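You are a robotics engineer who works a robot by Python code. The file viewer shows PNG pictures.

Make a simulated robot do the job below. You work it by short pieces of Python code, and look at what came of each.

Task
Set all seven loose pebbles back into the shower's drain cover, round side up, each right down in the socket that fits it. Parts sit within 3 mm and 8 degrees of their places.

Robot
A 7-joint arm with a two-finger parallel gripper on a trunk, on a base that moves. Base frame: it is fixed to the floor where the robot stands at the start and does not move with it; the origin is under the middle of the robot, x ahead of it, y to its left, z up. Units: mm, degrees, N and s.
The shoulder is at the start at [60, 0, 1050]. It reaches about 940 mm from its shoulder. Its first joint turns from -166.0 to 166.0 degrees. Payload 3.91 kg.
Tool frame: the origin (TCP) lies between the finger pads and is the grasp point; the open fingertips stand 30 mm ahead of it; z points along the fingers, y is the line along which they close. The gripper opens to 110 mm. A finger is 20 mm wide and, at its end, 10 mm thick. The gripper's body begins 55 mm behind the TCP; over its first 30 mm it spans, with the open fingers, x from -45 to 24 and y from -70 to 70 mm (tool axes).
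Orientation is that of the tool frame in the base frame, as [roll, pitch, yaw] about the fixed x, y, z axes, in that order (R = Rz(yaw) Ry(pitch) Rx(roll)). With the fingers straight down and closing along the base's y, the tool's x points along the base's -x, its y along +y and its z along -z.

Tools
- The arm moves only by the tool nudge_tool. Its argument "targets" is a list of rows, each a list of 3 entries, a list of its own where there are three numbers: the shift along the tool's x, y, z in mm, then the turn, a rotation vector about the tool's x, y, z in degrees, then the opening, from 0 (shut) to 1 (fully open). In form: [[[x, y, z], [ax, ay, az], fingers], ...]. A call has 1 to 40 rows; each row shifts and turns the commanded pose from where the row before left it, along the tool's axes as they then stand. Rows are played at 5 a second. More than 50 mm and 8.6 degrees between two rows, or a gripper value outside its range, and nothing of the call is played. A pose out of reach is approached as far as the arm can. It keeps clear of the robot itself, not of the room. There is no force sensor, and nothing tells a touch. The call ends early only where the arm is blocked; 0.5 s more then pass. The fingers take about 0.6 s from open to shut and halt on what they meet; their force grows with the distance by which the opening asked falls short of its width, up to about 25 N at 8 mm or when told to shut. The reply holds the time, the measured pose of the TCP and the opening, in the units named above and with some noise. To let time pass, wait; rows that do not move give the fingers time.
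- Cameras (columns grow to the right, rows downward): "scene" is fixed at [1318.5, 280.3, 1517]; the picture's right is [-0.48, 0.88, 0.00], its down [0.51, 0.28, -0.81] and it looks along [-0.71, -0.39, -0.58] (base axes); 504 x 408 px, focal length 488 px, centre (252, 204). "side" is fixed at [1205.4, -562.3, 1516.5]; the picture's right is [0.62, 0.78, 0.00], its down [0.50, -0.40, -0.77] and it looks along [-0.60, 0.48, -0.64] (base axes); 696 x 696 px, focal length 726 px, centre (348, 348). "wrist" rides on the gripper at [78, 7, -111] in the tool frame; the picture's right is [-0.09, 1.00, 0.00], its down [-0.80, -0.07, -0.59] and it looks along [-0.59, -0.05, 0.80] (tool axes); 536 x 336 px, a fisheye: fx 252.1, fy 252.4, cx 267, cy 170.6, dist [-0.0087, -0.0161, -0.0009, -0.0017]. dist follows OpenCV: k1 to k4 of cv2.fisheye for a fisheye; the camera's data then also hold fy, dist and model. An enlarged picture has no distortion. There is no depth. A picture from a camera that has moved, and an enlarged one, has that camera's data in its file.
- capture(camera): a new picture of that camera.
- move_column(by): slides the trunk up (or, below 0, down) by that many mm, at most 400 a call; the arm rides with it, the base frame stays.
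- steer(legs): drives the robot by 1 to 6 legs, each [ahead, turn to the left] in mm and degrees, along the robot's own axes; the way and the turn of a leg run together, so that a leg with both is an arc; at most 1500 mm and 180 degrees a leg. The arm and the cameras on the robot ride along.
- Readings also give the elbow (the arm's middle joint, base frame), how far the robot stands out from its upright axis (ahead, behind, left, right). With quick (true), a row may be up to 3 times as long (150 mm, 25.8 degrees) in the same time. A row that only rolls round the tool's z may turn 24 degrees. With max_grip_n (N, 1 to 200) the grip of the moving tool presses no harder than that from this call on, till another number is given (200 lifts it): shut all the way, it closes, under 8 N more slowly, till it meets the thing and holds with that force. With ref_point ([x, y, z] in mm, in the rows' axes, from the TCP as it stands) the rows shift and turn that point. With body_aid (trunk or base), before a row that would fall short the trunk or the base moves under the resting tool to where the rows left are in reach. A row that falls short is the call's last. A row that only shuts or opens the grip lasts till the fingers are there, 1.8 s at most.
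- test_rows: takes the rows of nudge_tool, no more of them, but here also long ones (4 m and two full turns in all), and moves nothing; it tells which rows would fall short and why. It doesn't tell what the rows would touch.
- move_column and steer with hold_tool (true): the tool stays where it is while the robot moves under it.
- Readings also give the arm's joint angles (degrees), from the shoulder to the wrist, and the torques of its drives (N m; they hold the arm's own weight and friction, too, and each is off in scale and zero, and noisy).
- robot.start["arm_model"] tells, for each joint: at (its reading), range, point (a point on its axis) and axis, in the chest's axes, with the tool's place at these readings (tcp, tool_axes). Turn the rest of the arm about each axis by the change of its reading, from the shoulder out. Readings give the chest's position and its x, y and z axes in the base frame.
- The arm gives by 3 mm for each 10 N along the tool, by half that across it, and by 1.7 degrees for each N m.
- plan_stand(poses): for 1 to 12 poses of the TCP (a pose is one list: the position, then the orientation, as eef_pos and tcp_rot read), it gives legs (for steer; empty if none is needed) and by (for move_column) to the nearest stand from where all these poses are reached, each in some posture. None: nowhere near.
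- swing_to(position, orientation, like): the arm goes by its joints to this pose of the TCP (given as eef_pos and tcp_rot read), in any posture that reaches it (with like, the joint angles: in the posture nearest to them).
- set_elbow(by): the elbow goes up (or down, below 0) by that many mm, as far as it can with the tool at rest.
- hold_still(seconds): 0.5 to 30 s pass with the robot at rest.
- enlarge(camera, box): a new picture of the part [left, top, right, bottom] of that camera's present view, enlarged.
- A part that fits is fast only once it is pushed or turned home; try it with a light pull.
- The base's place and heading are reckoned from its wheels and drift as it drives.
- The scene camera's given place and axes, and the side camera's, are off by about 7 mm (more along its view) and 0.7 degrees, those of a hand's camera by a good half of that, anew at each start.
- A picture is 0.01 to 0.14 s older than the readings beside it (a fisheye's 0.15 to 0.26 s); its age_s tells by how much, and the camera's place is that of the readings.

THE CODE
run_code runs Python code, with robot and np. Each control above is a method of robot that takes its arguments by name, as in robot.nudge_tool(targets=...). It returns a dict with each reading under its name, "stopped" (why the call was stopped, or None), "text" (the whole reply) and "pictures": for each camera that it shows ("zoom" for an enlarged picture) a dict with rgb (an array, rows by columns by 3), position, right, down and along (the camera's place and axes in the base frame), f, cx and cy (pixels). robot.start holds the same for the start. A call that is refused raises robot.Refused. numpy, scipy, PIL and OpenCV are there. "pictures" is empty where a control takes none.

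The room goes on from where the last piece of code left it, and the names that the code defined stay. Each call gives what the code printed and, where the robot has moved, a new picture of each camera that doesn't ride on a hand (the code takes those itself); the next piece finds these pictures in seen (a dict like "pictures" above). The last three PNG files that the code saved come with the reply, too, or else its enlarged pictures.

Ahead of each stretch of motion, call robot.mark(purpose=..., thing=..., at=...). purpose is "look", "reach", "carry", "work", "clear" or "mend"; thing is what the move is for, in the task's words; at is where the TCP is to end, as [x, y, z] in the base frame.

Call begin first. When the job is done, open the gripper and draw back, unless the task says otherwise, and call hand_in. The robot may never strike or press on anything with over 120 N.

Request:
begin()

```text
The code runs in /workdir/runs/start0.
clock: 0.0
eef_pos: [368.1, -286.9, 1181.5]
tcp_rot: [180.0, 0.0, 180.0]
width: 109.9
joint angles: [51.1, 5.1, 8.8, 97.5, -0.8, 77.5, -42.2]
joint torques: [0.3, -11.9, 1.36, -8.41, 0.13, 0.0, 0.17]
elbow: [109.4, -50.0, 1422.6]
trunk travel left (down, up): [-495.0, 115.0]
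robot x, y, heading: [4.7, 2.1, 0.1]
stands out: [423.0, 250.0, 258.0, 357.0]
chest position: [1.1, 0.2, 1050.2]
chest axes: [[1.0, 0.0, 0.0], [0.0, 1.0, 0.0], [0.0, 0.0, 1.0]]
at 0 s; pictures: scene, side
```

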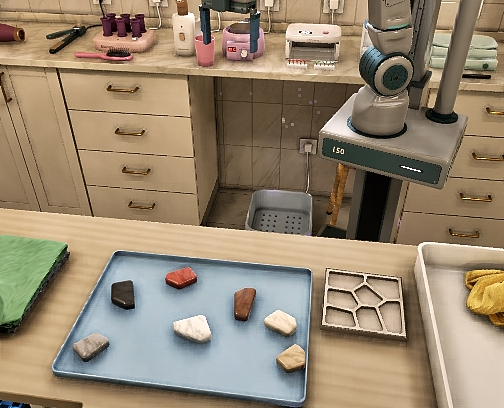

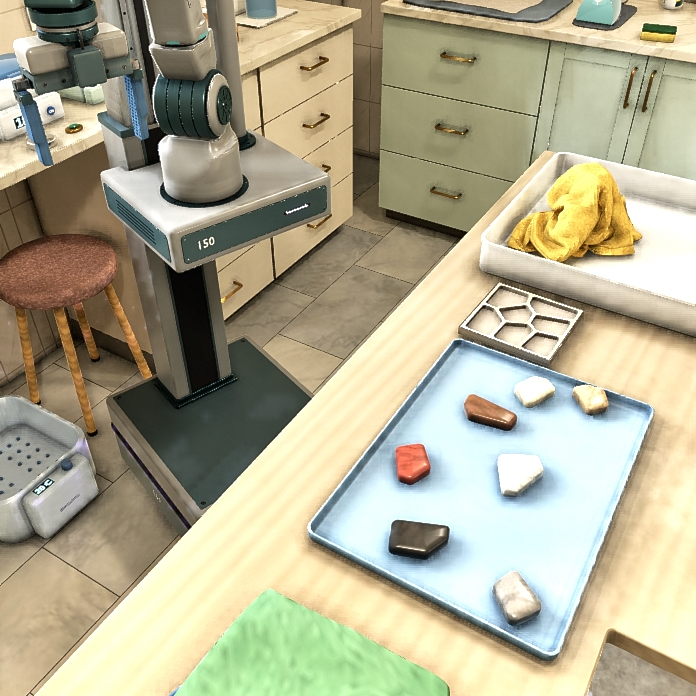

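```python
import json
print({k:v for k,v in robot.start.items() if k!='pictures'})
for k,p in robot.start['pictures'].items():
    print(k,{a:b for a,b in p.items() if a!='rgb'})
from PIL import Image
z1=robot.enlarge(camera='side',box=[450,260,600,380])
z2=robot.enlarge(camera='scene',box=[310,255,420,350])
z3=robot.enlarge(camera='side',box=[360,350,640,640])
for z in (z1,z2,z3):
    p=z['pictures']['zoom']; print(p['rgb'].shape,{a:b for a,b in p.items() if a!='rgb'})
```

```text
{'stopped': None, 'text': 'clock: 0.0\neef_pos: [368.1, -286.9, 1181.5]\ntcp_rot: [180.0, 0.0, 180.0]\nwidth: 109.9\njoint angles: [51.1, 5.1, 8.8, 97.5, -0.8, 77.5, -42.2]\njoint torques: [0.3, -11.9, 1.36, -8.41, 0.13, 0.0, 0.17]\nelbow: [109.4, -50.0, 1422.6]\ntrunk travel left (down, up): [-495.0, 115.0]\nrobot x, y, heading: [4.7, 2.1, 0.1]\nstands out: [423.0, 250.0, 258.0, 357.0]\nchest position: [1.1, 0.2, 1050.2]\nchest axes: [[1.0, 0.0, 0.0], [0.0, 1.0, 0.0], [0.0, 0.0, 1.0]]', 'clock': 0.0, 'eef_pos': [368.1, -286.9, 1181.5], 'tcp_rot': [180.0, 0.0, 180.0], 'width': 109.9, 'joint angles': [51.1, 5.1, 8.8, 97.5, -0.8, 77.5, -42.2], 'joint torques': [0.3, -11.9, 1.36, -8.41, 0.13, 0.0, 0.17], 'elbow': [109.4, -50.0, 1422.6], 'trunk travel left (down, up)': [-495.0, 115.0], 'robot x, y, heading': [4.7, 2.1, 0.1], 'stands out': [423.0, 250.0, 258.0, 357.0], 'chest position': [1.1, 0.2, 1050.2], 'chest axes': [[1.0, 0.0, 0.0], [0.0, 1.0, 0.0], [0.0, 0.0, 1.0]], 'arm_model': {'at': [51.13, 5.12, 8.84, 97.45, -0.8, 77.5, -42.15], 'range': [[-164.0, 164.0], [-84.0, 118.0], [-147.0, 147.0], [2.0, 147.0], [-164.0, 164.0], [-115.0, 115.0], [-172.0, 172.0]], 'point': [[60.0, 0.0, -159.9], [60.0, 0.0, 0.1], [66.4, -7.9, 113.6], [109.1, -51.7, 375.2], [195.9, -131.0, 387.9], [368.2, -286.9, 336.3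], [368.2, -286.9, 266.3]], 'axis': [[0.0, 0.0, -1.0], [0.7785, 0.6276, 0.0], [0.056, -0.0694, 0.996], [0.6732, 0.7393, 0.0137], [0.7238, -0.6551, -0.2165], [0.671, 0.7414, 0.0001], [0.0, 0.0001, -1.0]], 'slides': [False, False, False, False, False, False, False], 'tcp': [368.2, -286.9, 131.3], 'tool_axes': [[-1.0, -0.0001, 0.0], [-0.0001, 1.0, 0.0001], [0.0, 0.0001, -1.0]]}}
scene {'position': array([1318.5,  280.3, 1517. ]), 'right': array([-0.4829,  0.8757,  0.    ]), 'down': array([ 0.5084,  0.2803, -0.8142]), 'along': array([-0.713 , -0.3932, -0.5805]), 'f': 488.2, 'cx': 252.0, 'cy': 204.0, 'age_s': 0.07}
wrist {'position': array([ 289.8, -278.6, 1292.3]), 'right': array([8.680e-02, 9.962e-01, 7.000e-04]), 'down': array([ 0.8015, -0.0702,  0.5939]), 'along': array([ 0.5917, -0.051 , -0.8046]), 'f': 252.1, 'cx': 267.0, 'cy': 170.6, 'fy': 252.4, 'dist': array([-0.0087, -0.0161, -0.0009, -0.0017]), 'model': 'fisheye', 'age_s': 0.243}
side {'position': array([1205.4, -562.3, 1516.5]), 'right': array([0.6206, 0.7841, 0.    ]), 'down': array([ 0.4992, -0.3951, -0.7711]), 'along': array([-0.6047,  0.4786, -0.6367]), 'f': 725.5, 'cx': 348.0, 'cy': 348.0, 'age_s': 0.056}
(696, 696, 3) {'position': array([1205.4, -562.3, 1516.5]), 'right': array([0.6206, 0.7841, 0.    ]), 'down': array([ 0.4992, -0.3951, -0.7711]), 'along': array([-0.6047,  0.4786, -0.6367]), 'f': 3366.1, 'cx': -473.3, 'cy': 477.9, 'age_s': 0.056}
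(408, 504, 3) {'position': array([1318.5,  280.3, 1517. ]), 'right': array([-0.4829,  0.8757,  0.    ]), 'down': array([ 0.5084,  0.2803, -0.8142]), 'along': array([-0.713 , -0.3932, -0.5805]), 'f': 2096.7, 'cx': -233.3, 'cy': -219.0, 'age_s': 0.07}
(696, 696, 3) {'position': array([1205.4, -562.3, 1516.5]), 'right': array([0.6206, 0.7841, 0.    ]), 'down': array([ 0.4992, -0.3951, -0.7711]), 'along': array([-0.6047,  0.4786, -0.6367]), 'f': 1741.1, 'cx': -16.8, 'cy': -4.8, 'age_s': 0.056}
at 0 s; pictures: 002_zoom.png, 003_zoom.png, 004_zoom.png
```

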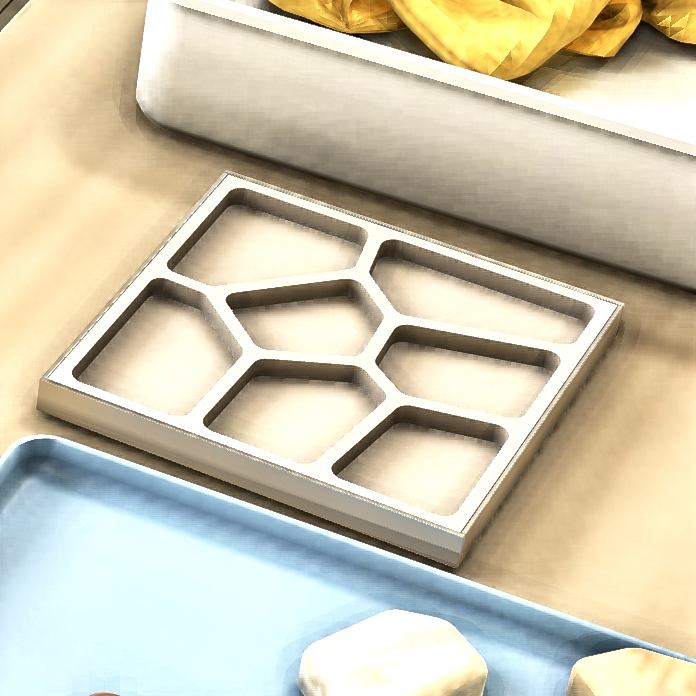

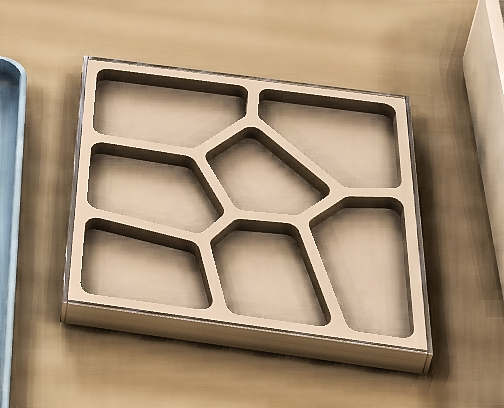

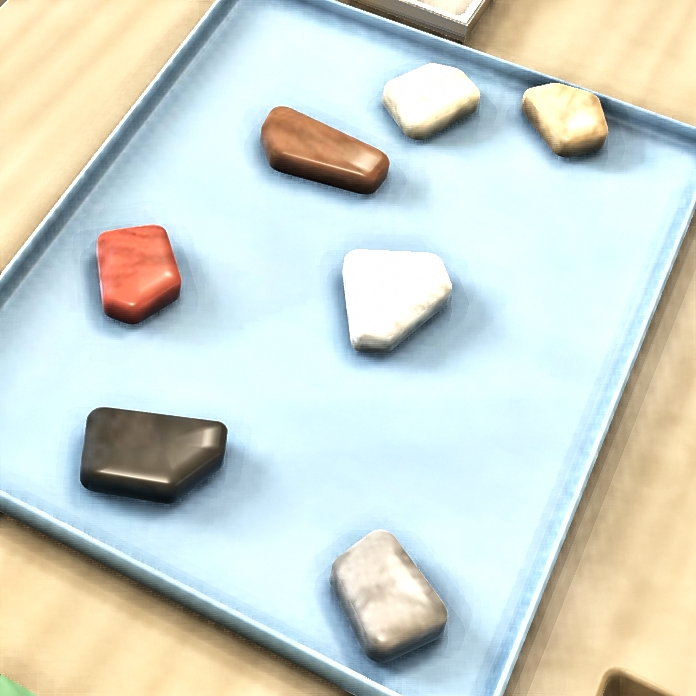

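```python
import cv2, pickle
S0=robot.start['pictures']
pos_side={'black':(419,539),'red':(412,463),'brown':(490,412),'white':(520,473),'cream':(534,391),'tan':(590,399),'grey':(517,597)}
pos_scene={'black':(123,294),'red':(181,277),'brown':(244,303),'white':(193,328),'cream':(280,322),'tan':(292,358),'grey':(91,346)}
Z={}
for n in pos_side:
    u,v=pos_side[n]; Z[n,'side']=robot.enlarge(camera='side',box=[u-58,v-58,u+58,v+58])['pictures']['zoom']
    u,v=pos_scene[n]; Z[n,'scene']=robot.enlarge(camera='scene',box=[u-42,v-34,u+42,v+34])['pictures']['zoom']
Z['cover','side']=robot.enlarge(camera='side',box=[455,258,587,390])['pictures']['zoom']
Z['cover','scene']=robot.enlarge(camera='scene',box=[314,262,414,343])['pictures']['zoom']
names=list(pos_side)
def crop(im,s):
    h,w=im.shape[:2]; return im[h//2-s:h//2+s,w//2-s:w//2+s]
a=[crop(Z[n,'side']['rgb'],204) for n in names]; b=[crop(Z[n,'scene']['rgb'],204) for n in names]
Image.fromarray(np.vstack([np.hstack(a[:4]),np.hstack(b[:4])])).save('m1.png')
Image.fromarray(np.vstack([np.hstack(a[4:]),np.hstack(b[4:])])).save('m2.png')
Image.fromarray(S0['wrist']['rgb']).save('w.png')
for k in Z: print(k,Z[k]['rgb'].shape,Z[k]['f'])
```

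```text
('black', 'side') (696, 696, 3) 4352.8
('black', 'scene') (408, 504, 3) 2929.2
('red', 'side') (696, 696, 3) 4352.8
('red', 'scene') (408, 504, 3) 2929.2
('brown', 'side') (696, 696, 3) 4352.8
('brown', 'scene') (408, 504, 3) 2929.2
('white', 'side') (696, 696, 3) 4352.8
('white', 'scene') (408, 504, 3) 2929.2
('cream', 'side') (696, 696, 3) 4352.8
('cream', 'scene') (408, 504, 3) 2929.2
('tan', 'side') (696, 696, 3) 4352.8
('tan', 'scene') (408, 504, 3) 2929.2
('grey', 'side') (696, 696, 3) 4352.8
('grey', 'scene') (408, 504, 3) 2929.2
('cover', 'side') (696, 696, 3) 3825.2
('cover', 'scene') (408, 504, 3) 2459.0
at 0 s; pictures: m1.png, m2.png, w.png
```

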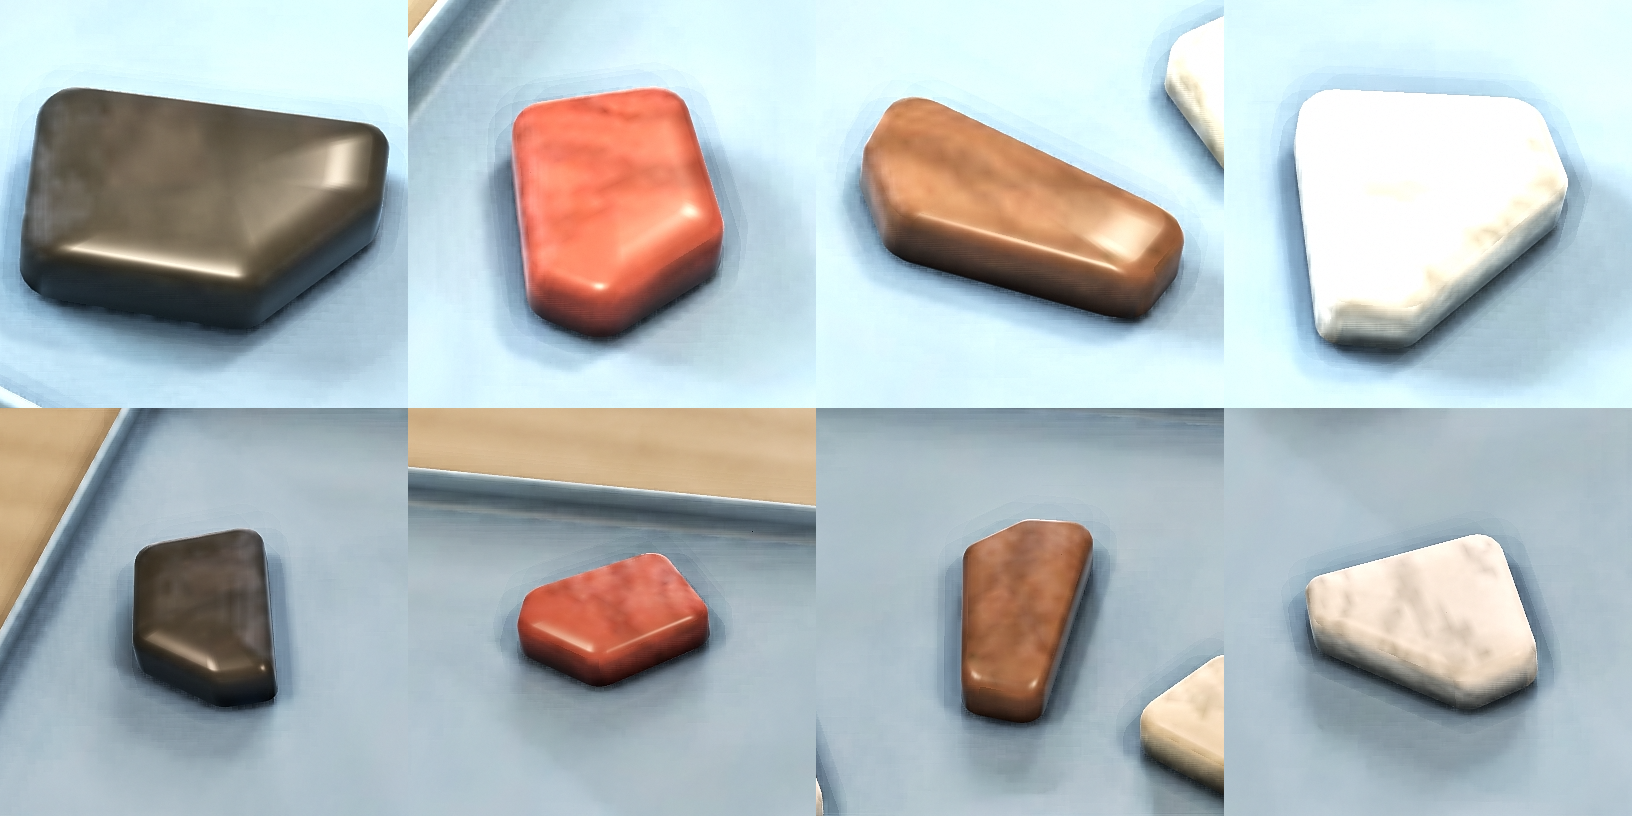

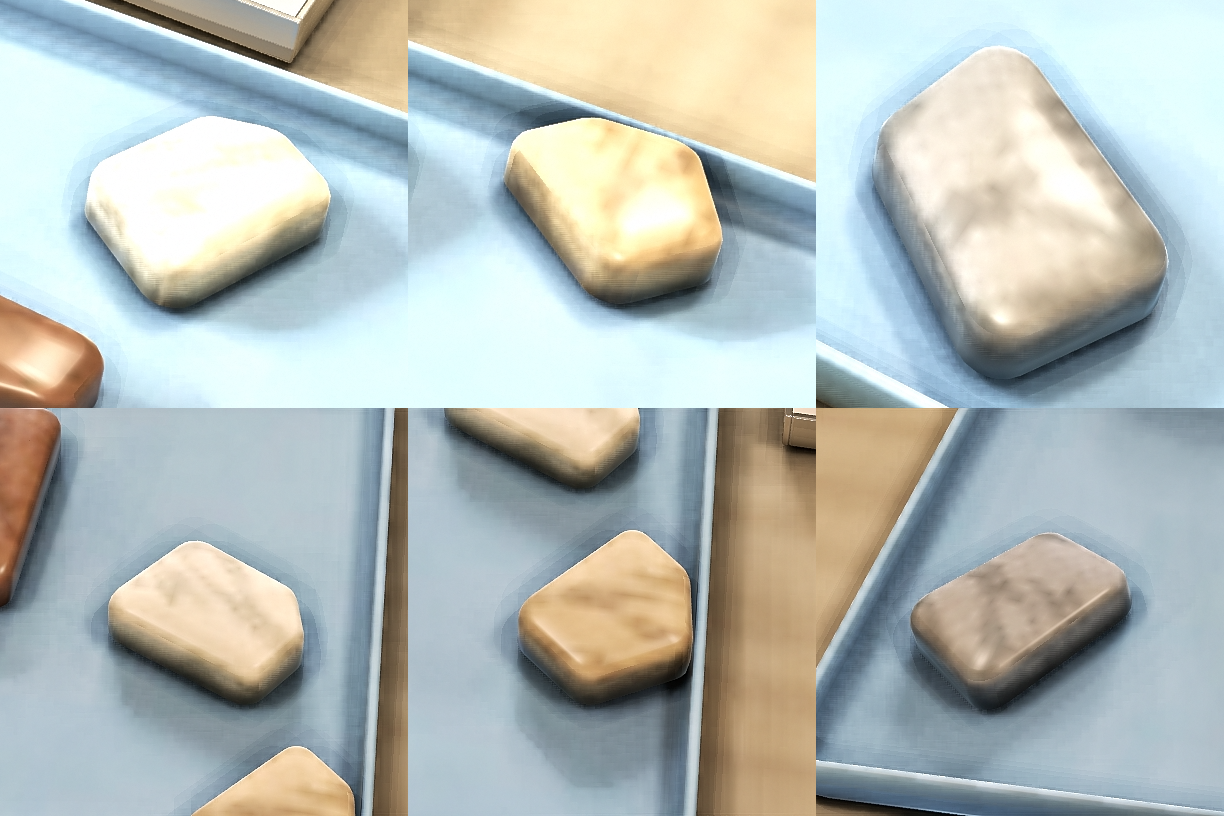

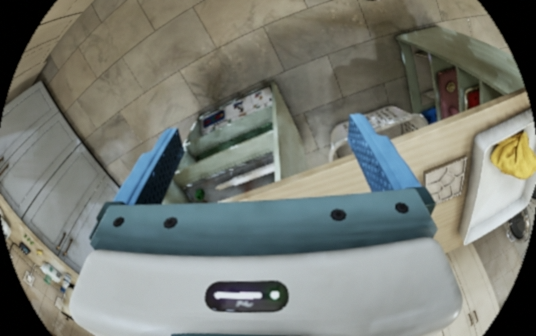

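```python
def ray(c,u,v):
    d=c['along']+c['right']*(u-c['cx'])/c['f']+c['down']*(v-c['cy'])/c['f']
    return d/np.linalg.norm(d)
def tri(obs):
    A=np.zeros((3,3));b=np.zeros(3)
    for c,u,v in obs:
        d=ray(c,u,v);M=np.eye(3)-np.outer(d,d);A+=M;b+=M@c['position']
    p=np.linalg.solve(A,b)
    return p,[np.linalg.norm(np.cross(p-c['position'],ray(c,u,v))) for c,u,v in obs]
def proj(c,P):
    P=np.asarray(P,float);d=P-c['position']
    x=d@c['right'];y=d@c['down'];z=d@c['along']
    if c.get('model')=='fisheye':
        r=np.hypot(x,y);th=np.arctan2(r,z);k=c['dist']
        td=th*(1+k[0]*th**2+k[1]*th**4+k[2]*th**6+k[3]*th**8)
        s=td/np.maximum(r,1e-9)
        return np.stack([c['cx']+c['f']*x*s,c['cy']+c['fy']*y*s],-1)
    return np.stack([c['cx']+c['f']*x/z,c['cy']+c['f']*y/z],-1)
def onz(c,u,v,z):
    d=ray(c,u,v);return c['position']+d*(z-c['position'][2])/d[2]
A=z1['pictures']['zoom'];B=z2['pictures']['zoom']
cs=[((41,379),(85,56)),((226,172),(410,96)),((625,303),(432,352)),((463,537),(64,301)),((460,567),(62,321))]
PP=[]
for a,b in cs:
    p,e=tri([(A,*a),(B,*b)]);print(p.round(1),np.round(e,1));PP.append(p)
for i in range(4):print(np.linalg.norm(PP[i]-PP[(i+1)%4]))
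for n in names:
    p,e=tri([(S0['side'],*pos_side[n]),(S0['scene'],*pos_scene[n])]);print(n,p.round(1),np.round(e,1))
Image.fromarray(Z['cover','side']['rgb']).resize((1392,1392),Image.BICUBIC).save('c1.png')
Image.fromarray(Z['cover','scene']['rgb']).resize((1512,1224),Image.BICUBIC).save('c2.png')
```

```text
[656.4  73.5 879.5] [3.7 3.7]
[612.1 205.3 878.2] [4.6 4.6]
[743.1 249.  877.8] [3.3 3.3]
[786.4 117.4 877.7] [2.6 2.6]
[787.3 117.8 866.7] [2.9 2.9]
139.10633030020566
138.05784853186992
138.5284627624021
137.22427682971392
black [ 890.9 -219.4  879.4] [1.3 1.3]
red [ 807.1 -153.7  879.2] [2.6 2.6]
brown [805.1 -19.9 878. ] [2. 2.]
white [894.8 -66.5 878.2] [2.2 2.2]
cream [813.   54.  877.3] [2.3 2.3]
tan [866.1 101.4 874. ] [1.9 1.9]
grey [1000.7 -189.6  877.4] [0.1 0.1]
at 0 s; pictures: c1.png, c2.png
```

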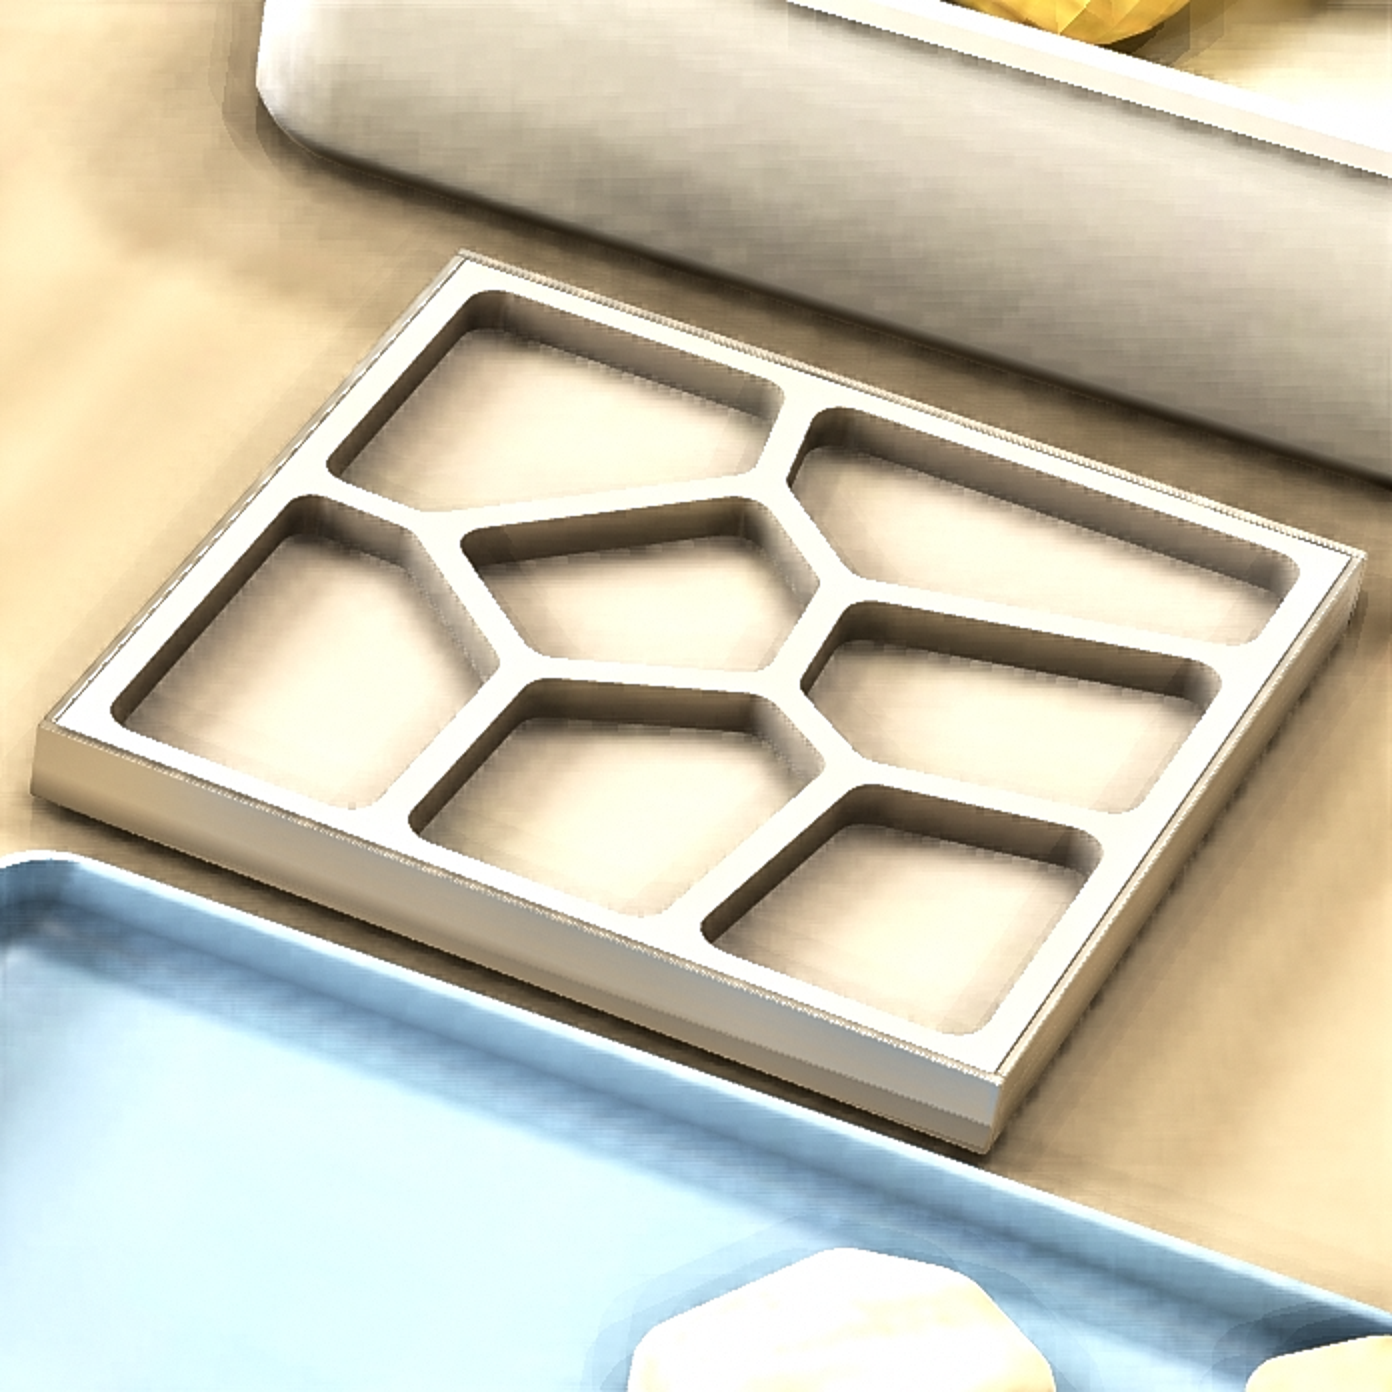

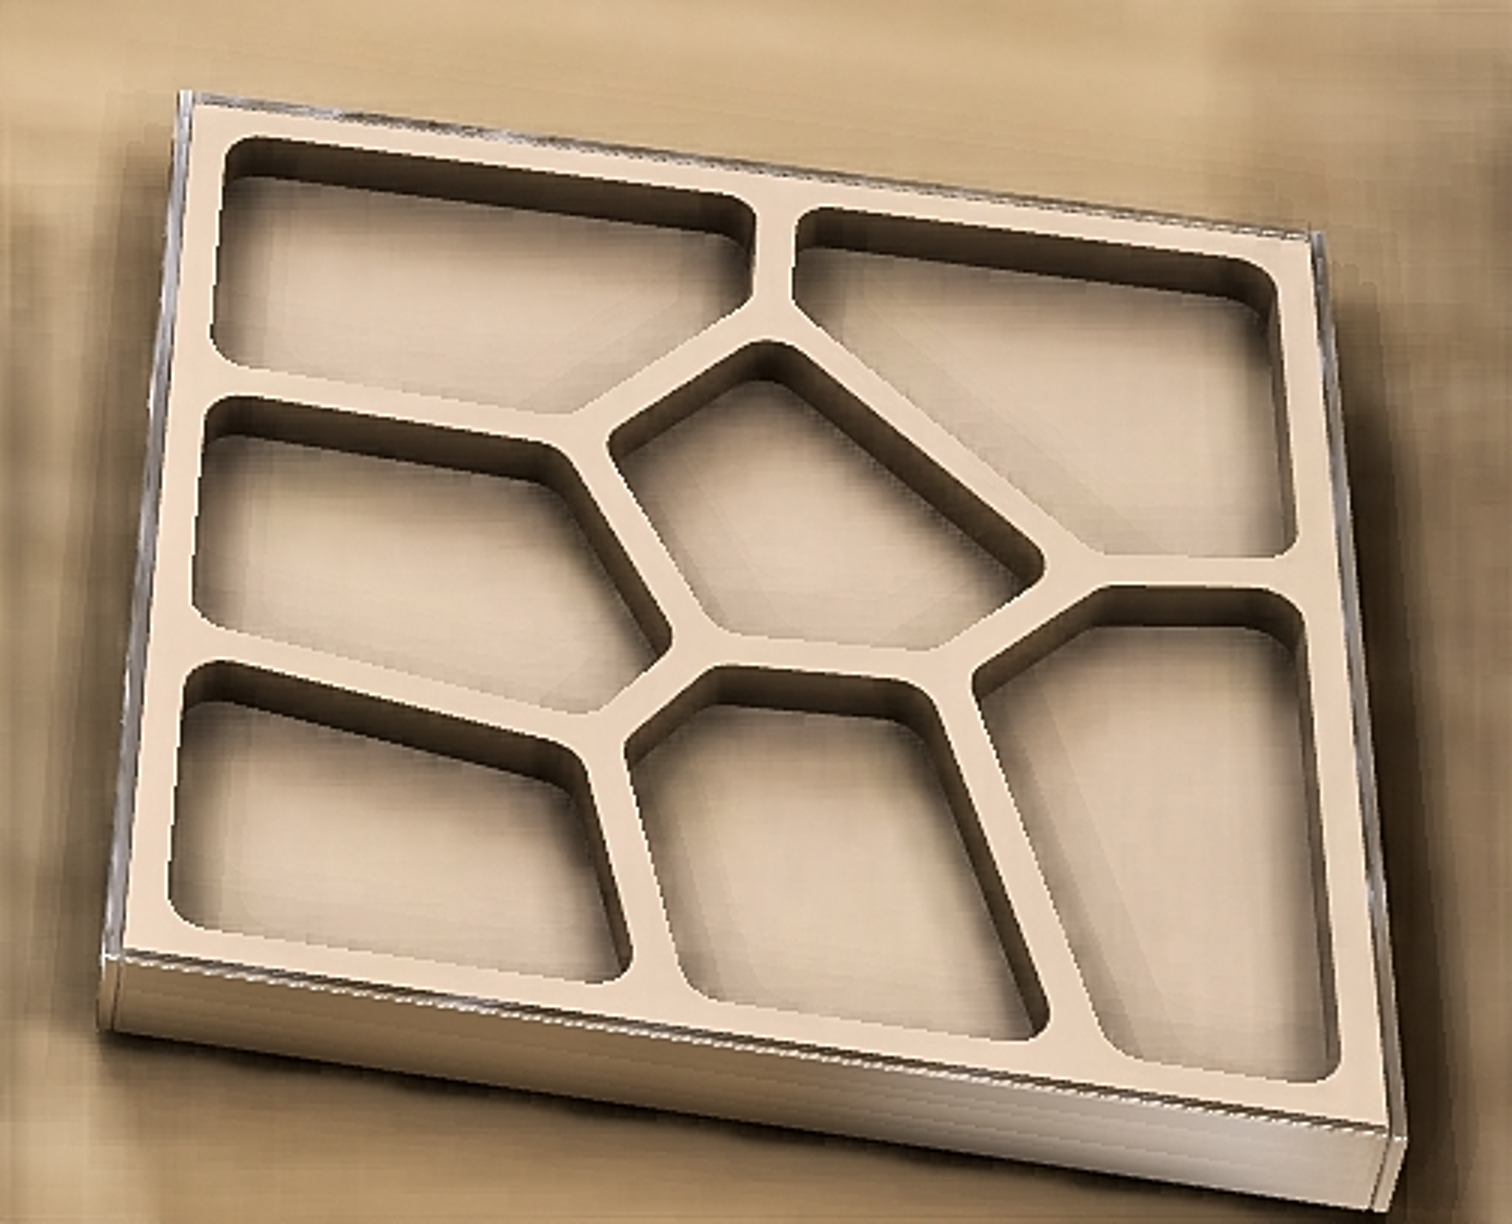

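```python
def rect(c,x0,x1,y0,y1,z,s):
    # rows: x increasing downward ; cols: y increasing rightwards (true top view)
    xs=np.arange(x0,x1,1/s);ys=np.arange(y0,y1,1/s)
    X,Y=np.meshgrid(xs,ys,indexing='ij')
    uv=proj(c,np.stack([X,Y,np.full_like(X,z)],-1)).astype(np.float32)
    return cv2.remap(c['rgb'],uv[...,0]-0.5,uv[...,1]-0.5,cv2.INTER_CUBIC)
def grid(im,x0,y0,s,step):
    im=im.copy();h,w=im.shape[:2]
    for x in np.arange(np.ceil(x0/step)*step,x0+h/s,step):
        r=int((x-x0)*s);cv2.line(im,(0,r),(w,r),(255,0,0),1);cv2.putText(im,str(int(x)),(2,r-2),0,0.45,(255,0,0),1)
    for y in np.arange(np.ceil(y0/step)*step,y0+w/s,step):
        r=int((y-y0)*s);cv2.line(im,(r,0),(r,h),(255,0,0),1);cv2.putText(im,str(int(y)),(r+2,12),0,0.45,(255,0,0),1)
    return im
a=grid(rect(S0['side'],400,1150,-500,500,866,1),400,-500,1,100)
b=grid(rect(S0['scene'],400,1150,-500,500,866,1),400,-500,1,100)
Image.fromarray(np.vstack([a,b])).save('top.png')
zz=robot.enlarge(camera='side',box=[0,0,420,420])
Image.fromarray(zz['pictures']['zoom']['rgb']).save('rob.png')
zz2=robot.enlarge(camera='side',box=[0,0,180,180])
Image.fromarray(zz2['pictures']['zoom']['rgb']).save('rob2.png')
G0=zz2['pictures']['zoom']
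```

```text
at 0 s; pictures: top.png, rob.png, rob2.png
```

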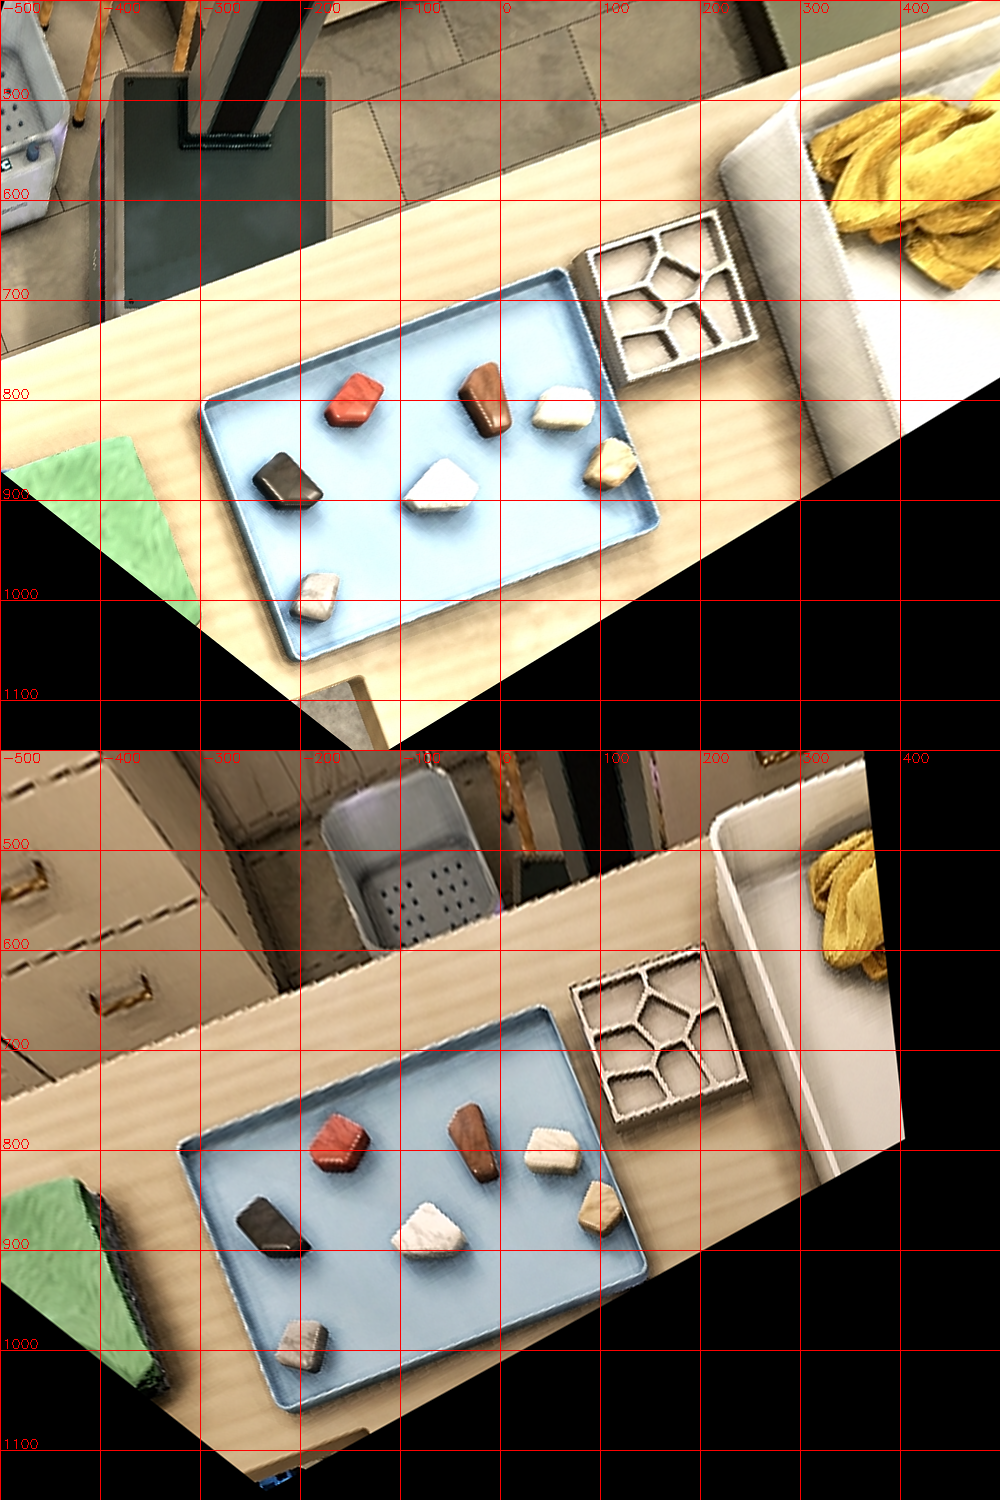

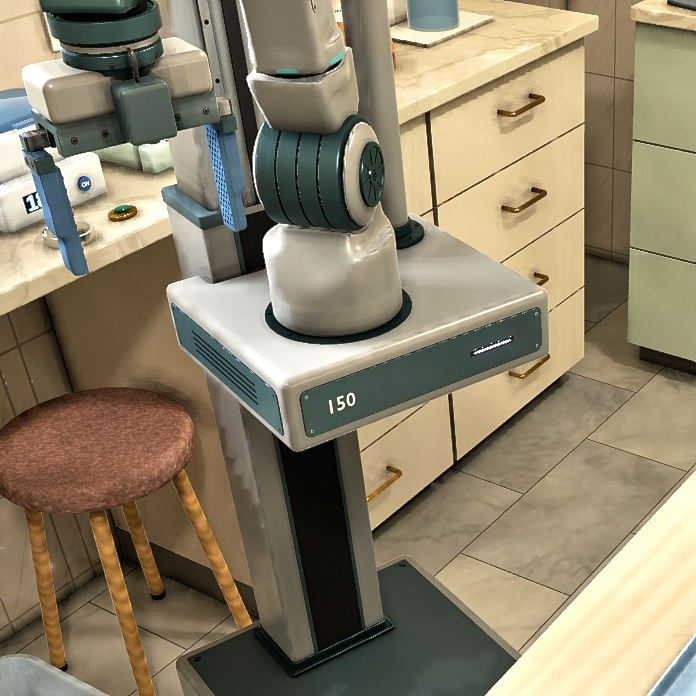

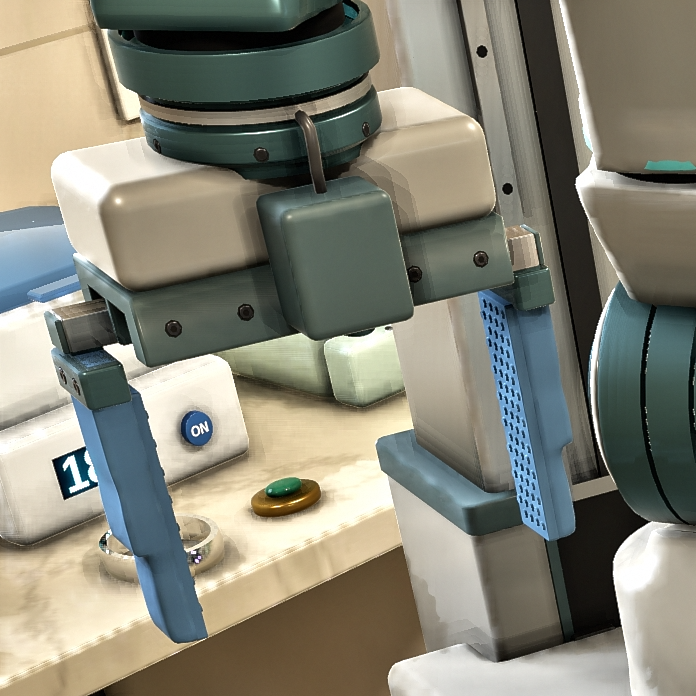

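```python
W0=robot.capture(camera='wrist')['pictures']['wrist']
a=grid(rect(W0,-300,1100,-1000,700,0,0.6),-300,-1000,0.6,200)
b=grid(rect(S0['side'],-300,1100,-1000,700,0,0.6),-300,-1000,0.6,200)
Image.fromarray(np.vstack([a,b])).save('floor.png')
zz=robot.enlarge(camera='wrist',box=[130,20,536,260])
p=zz['pictures']['zoom'];print({a:b for a,b in p.items() if a!='rgb'})
Image.fromarray(p['rgb']).resize((1072,672),Image.BICUBIC).save('w.png')
print(robot.plan_stand(poses=[[[1000,-190,900],[180,0,180]],[[700,161,900],[180,0,180]],[[1000,-190,1000],[180,0,180]]]))
```

```text
{'position': array([ 289.8, -278.6, 1292.3]), 'right': array([8.680e-02, 9.962e-01, 7.000e-04]), 'down': array([ 0.8015, -0.0702,  0.5939]), 'along': array([ 0.5917, -0.051 , -0.8046]), 'f': 125.0, 'cx': 267.8, 'cy': 267.8, 'age_s': 0.243}
Traceback (most recent call last):
  File "code5", line 8, in <module>
    print(robot.plan_stand(poses=[[[1000,-190,900],[180,0,180]],[[700,161,900],[180,0,180]],[[1000,-190,1000],[180,0,180]]]))
          ~~~~~~~~~~~~~~~~^^^^^^^^^^^^^^^^^^^^^^^^^^^^^^^^^^^^^^^^^^^^^^^^^^^^^^^^^^^^^^^^^^^^^^^^^^^^^^^^^^^^^^^^^^^^^^^^^^
Refused: a pose must be a list of 6 entries
at 0 s; pictures: floor.png, w.png
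```

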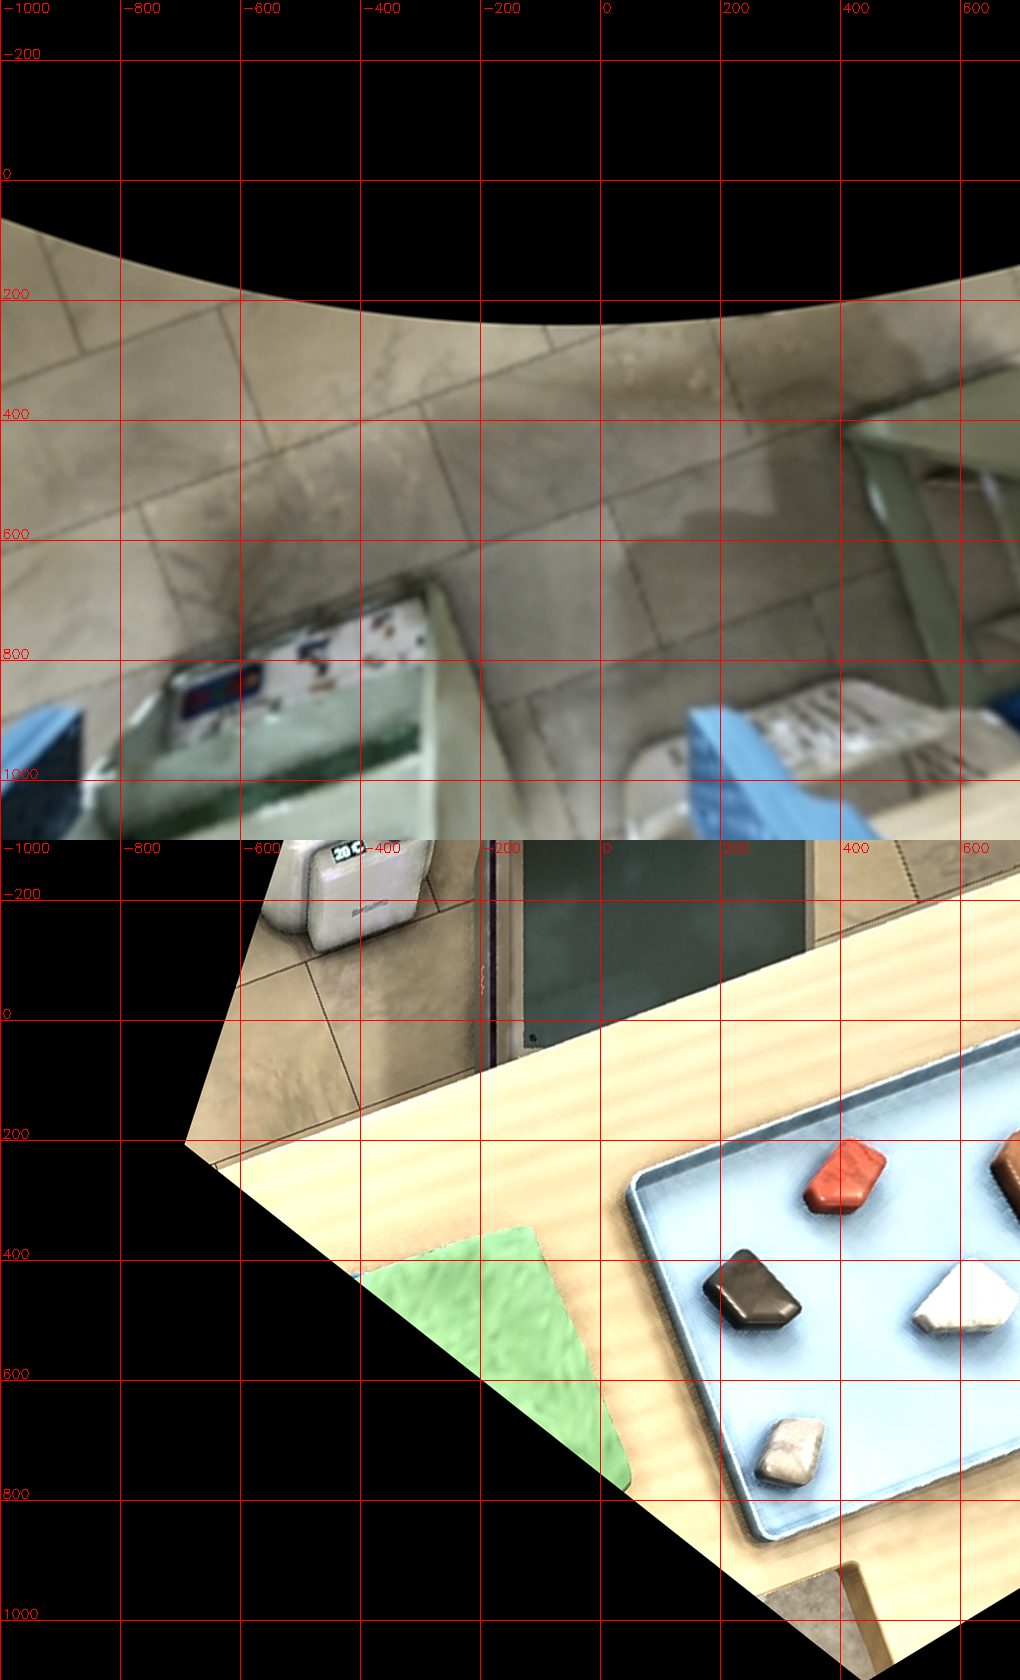

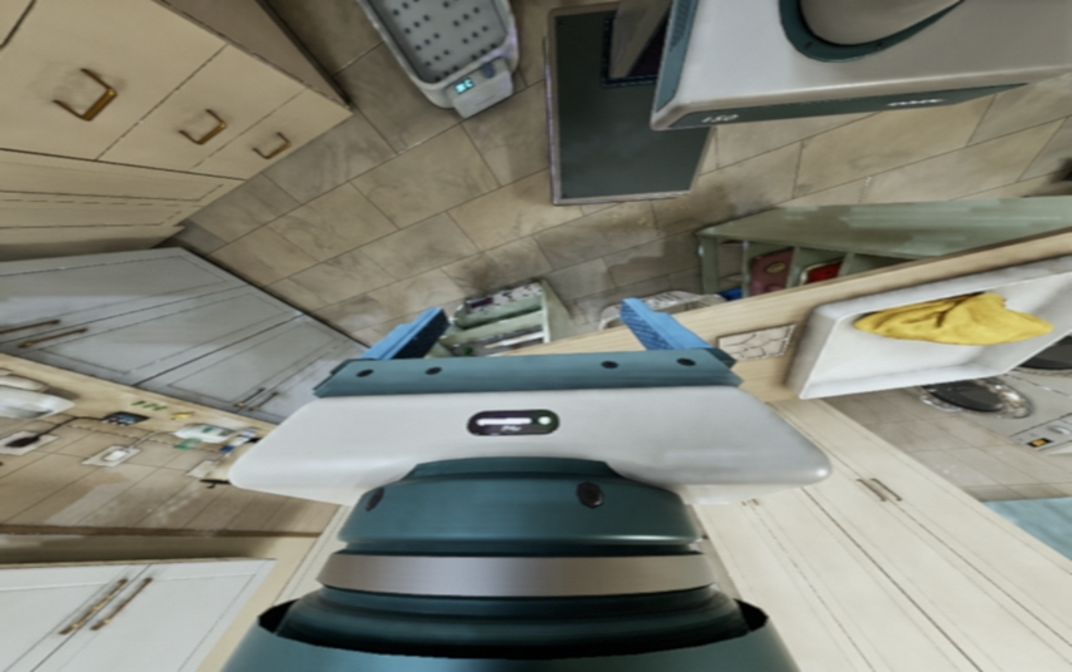

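```python
from scipy.spatial.transform import Rotation as Rot
from scipy.optimize import least_squares
from scipy.ndimage import map_coordinates, gaussian_filter
sock_px={
'S1':[(228,133),(757,197),(753,303),(578,417),(210,362)],
'S2':[(798,202),(1276,260),(1298,559),(1092,555),(792,305)],
'S3':[(770,331),(1056,572),(942,652),(720,631),(603,436)],
'S4':[(206,391),(562,444),(677,646),(592,718),(190,621)],
'S5':[(187,652),(581,744),(640,988),(165,923)],
'S6':[(712,664),(928,681),(1058,1046),(688,995),(622,745)],
'S7':[(1101,585),(1302,590),(1342,1088),(1112,1054),(968,675)],
'OUT':[(193,103),(1309,239),(1386,1127),(124,948)]}
Cs=Z['cover','scene'];Cd=Z['cover','side']
def area(P):return 0.5*np.sum(P[:,0]*np.roll(P[:,1],-1)-np.roll(P[:,0],-1)*P[:,1])
sock0={}
for k,v in sock_px.items():
    P=np.array([onz(Cs,u/3,w/3,878)[:2] for u,w in v])
    if area(P)<0:P=P[::-1]
    sock0[k]=P
    print(k,round(area(P)),np.linalg.norm(np.roll(P,-1,0)-P,axis=1).round(1))
a=rect(Cs,600,800,60,260,878,5);b=rect(Cd,600,800,60,260,878,5)
Image.fromarray(np.hstack([a,b])).save('rc.png')
ims=[]
ctr={}
for n in names:
    p,e=tri([(S0['side'],*pos_side[n]),(S0['scene'],*pos_scene[n])]);ctr[n]=p
    ims.append(np.vstack([rect(Z[n,c],p[0]-50,p[0]+49.9,p[1]-50,p[1]+49.9,880,3) for c in ('side','scene')]))
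Image.fromarray(np.hstack(ims)).save('rp.png')
```

```text
S1 2451 [43.9 31.2 18.9 65.1 40.6]
S2 2490 [49.5 24.  50.6 57.6 18.4]
S3 1548 [32.3 25.3 20.2 47.3 29.1]
S4 2010 [46.6 16.1 33.2 42.3 37.7]
S5 1825 [52.  35.4 45.4 40.9]
S6 1866 [36.2 39.8 53.1 24.5 17.5]
S7 2250 [55.2 24.4 74.1 23.3 23.2]
OUT 18849 [135.8 138.7 136.5 138.2]
at 0 s; pictures: rc.png
```

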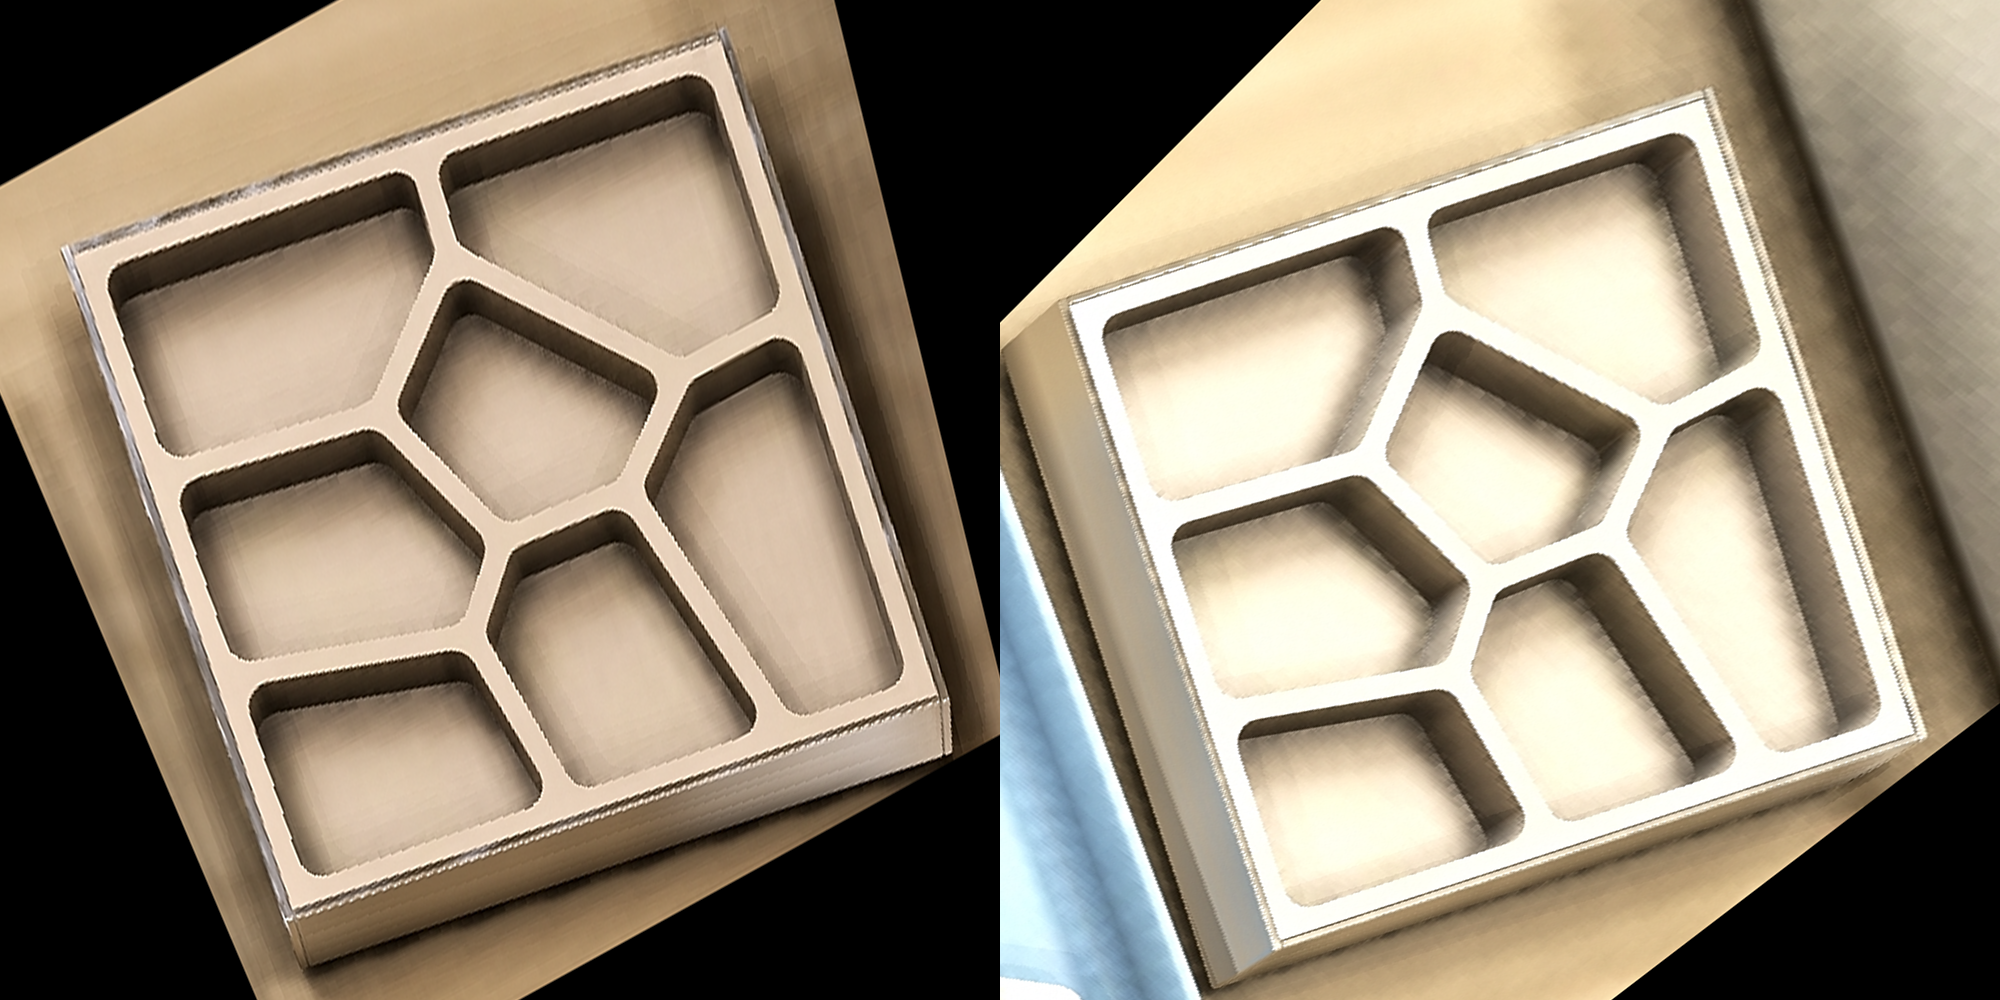

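```python
Image.fromarray(np.hstack(ims[:4])).save('rp1.png');Image.fromarray(np.hstack(ims[4:])).save('rp2.png')
import os;print(os.getcwd(),os.listdir('.'))
```

```text
/workdir/runs/start0 ['now.json', '.link', 'rp.png', 'rc.png', 'm2.png', '.new', 'floor.png', 'top.png', '.mark', 'c2.png', 'rp2.png', 'rob.png', 'w.png', '.shown', 'm1.png', 'rp1.png', 'printed.txt', 'c1.png', 'pics', 'rob2.png']
at 0 s; pictures: rp1.png, rp2.png
```

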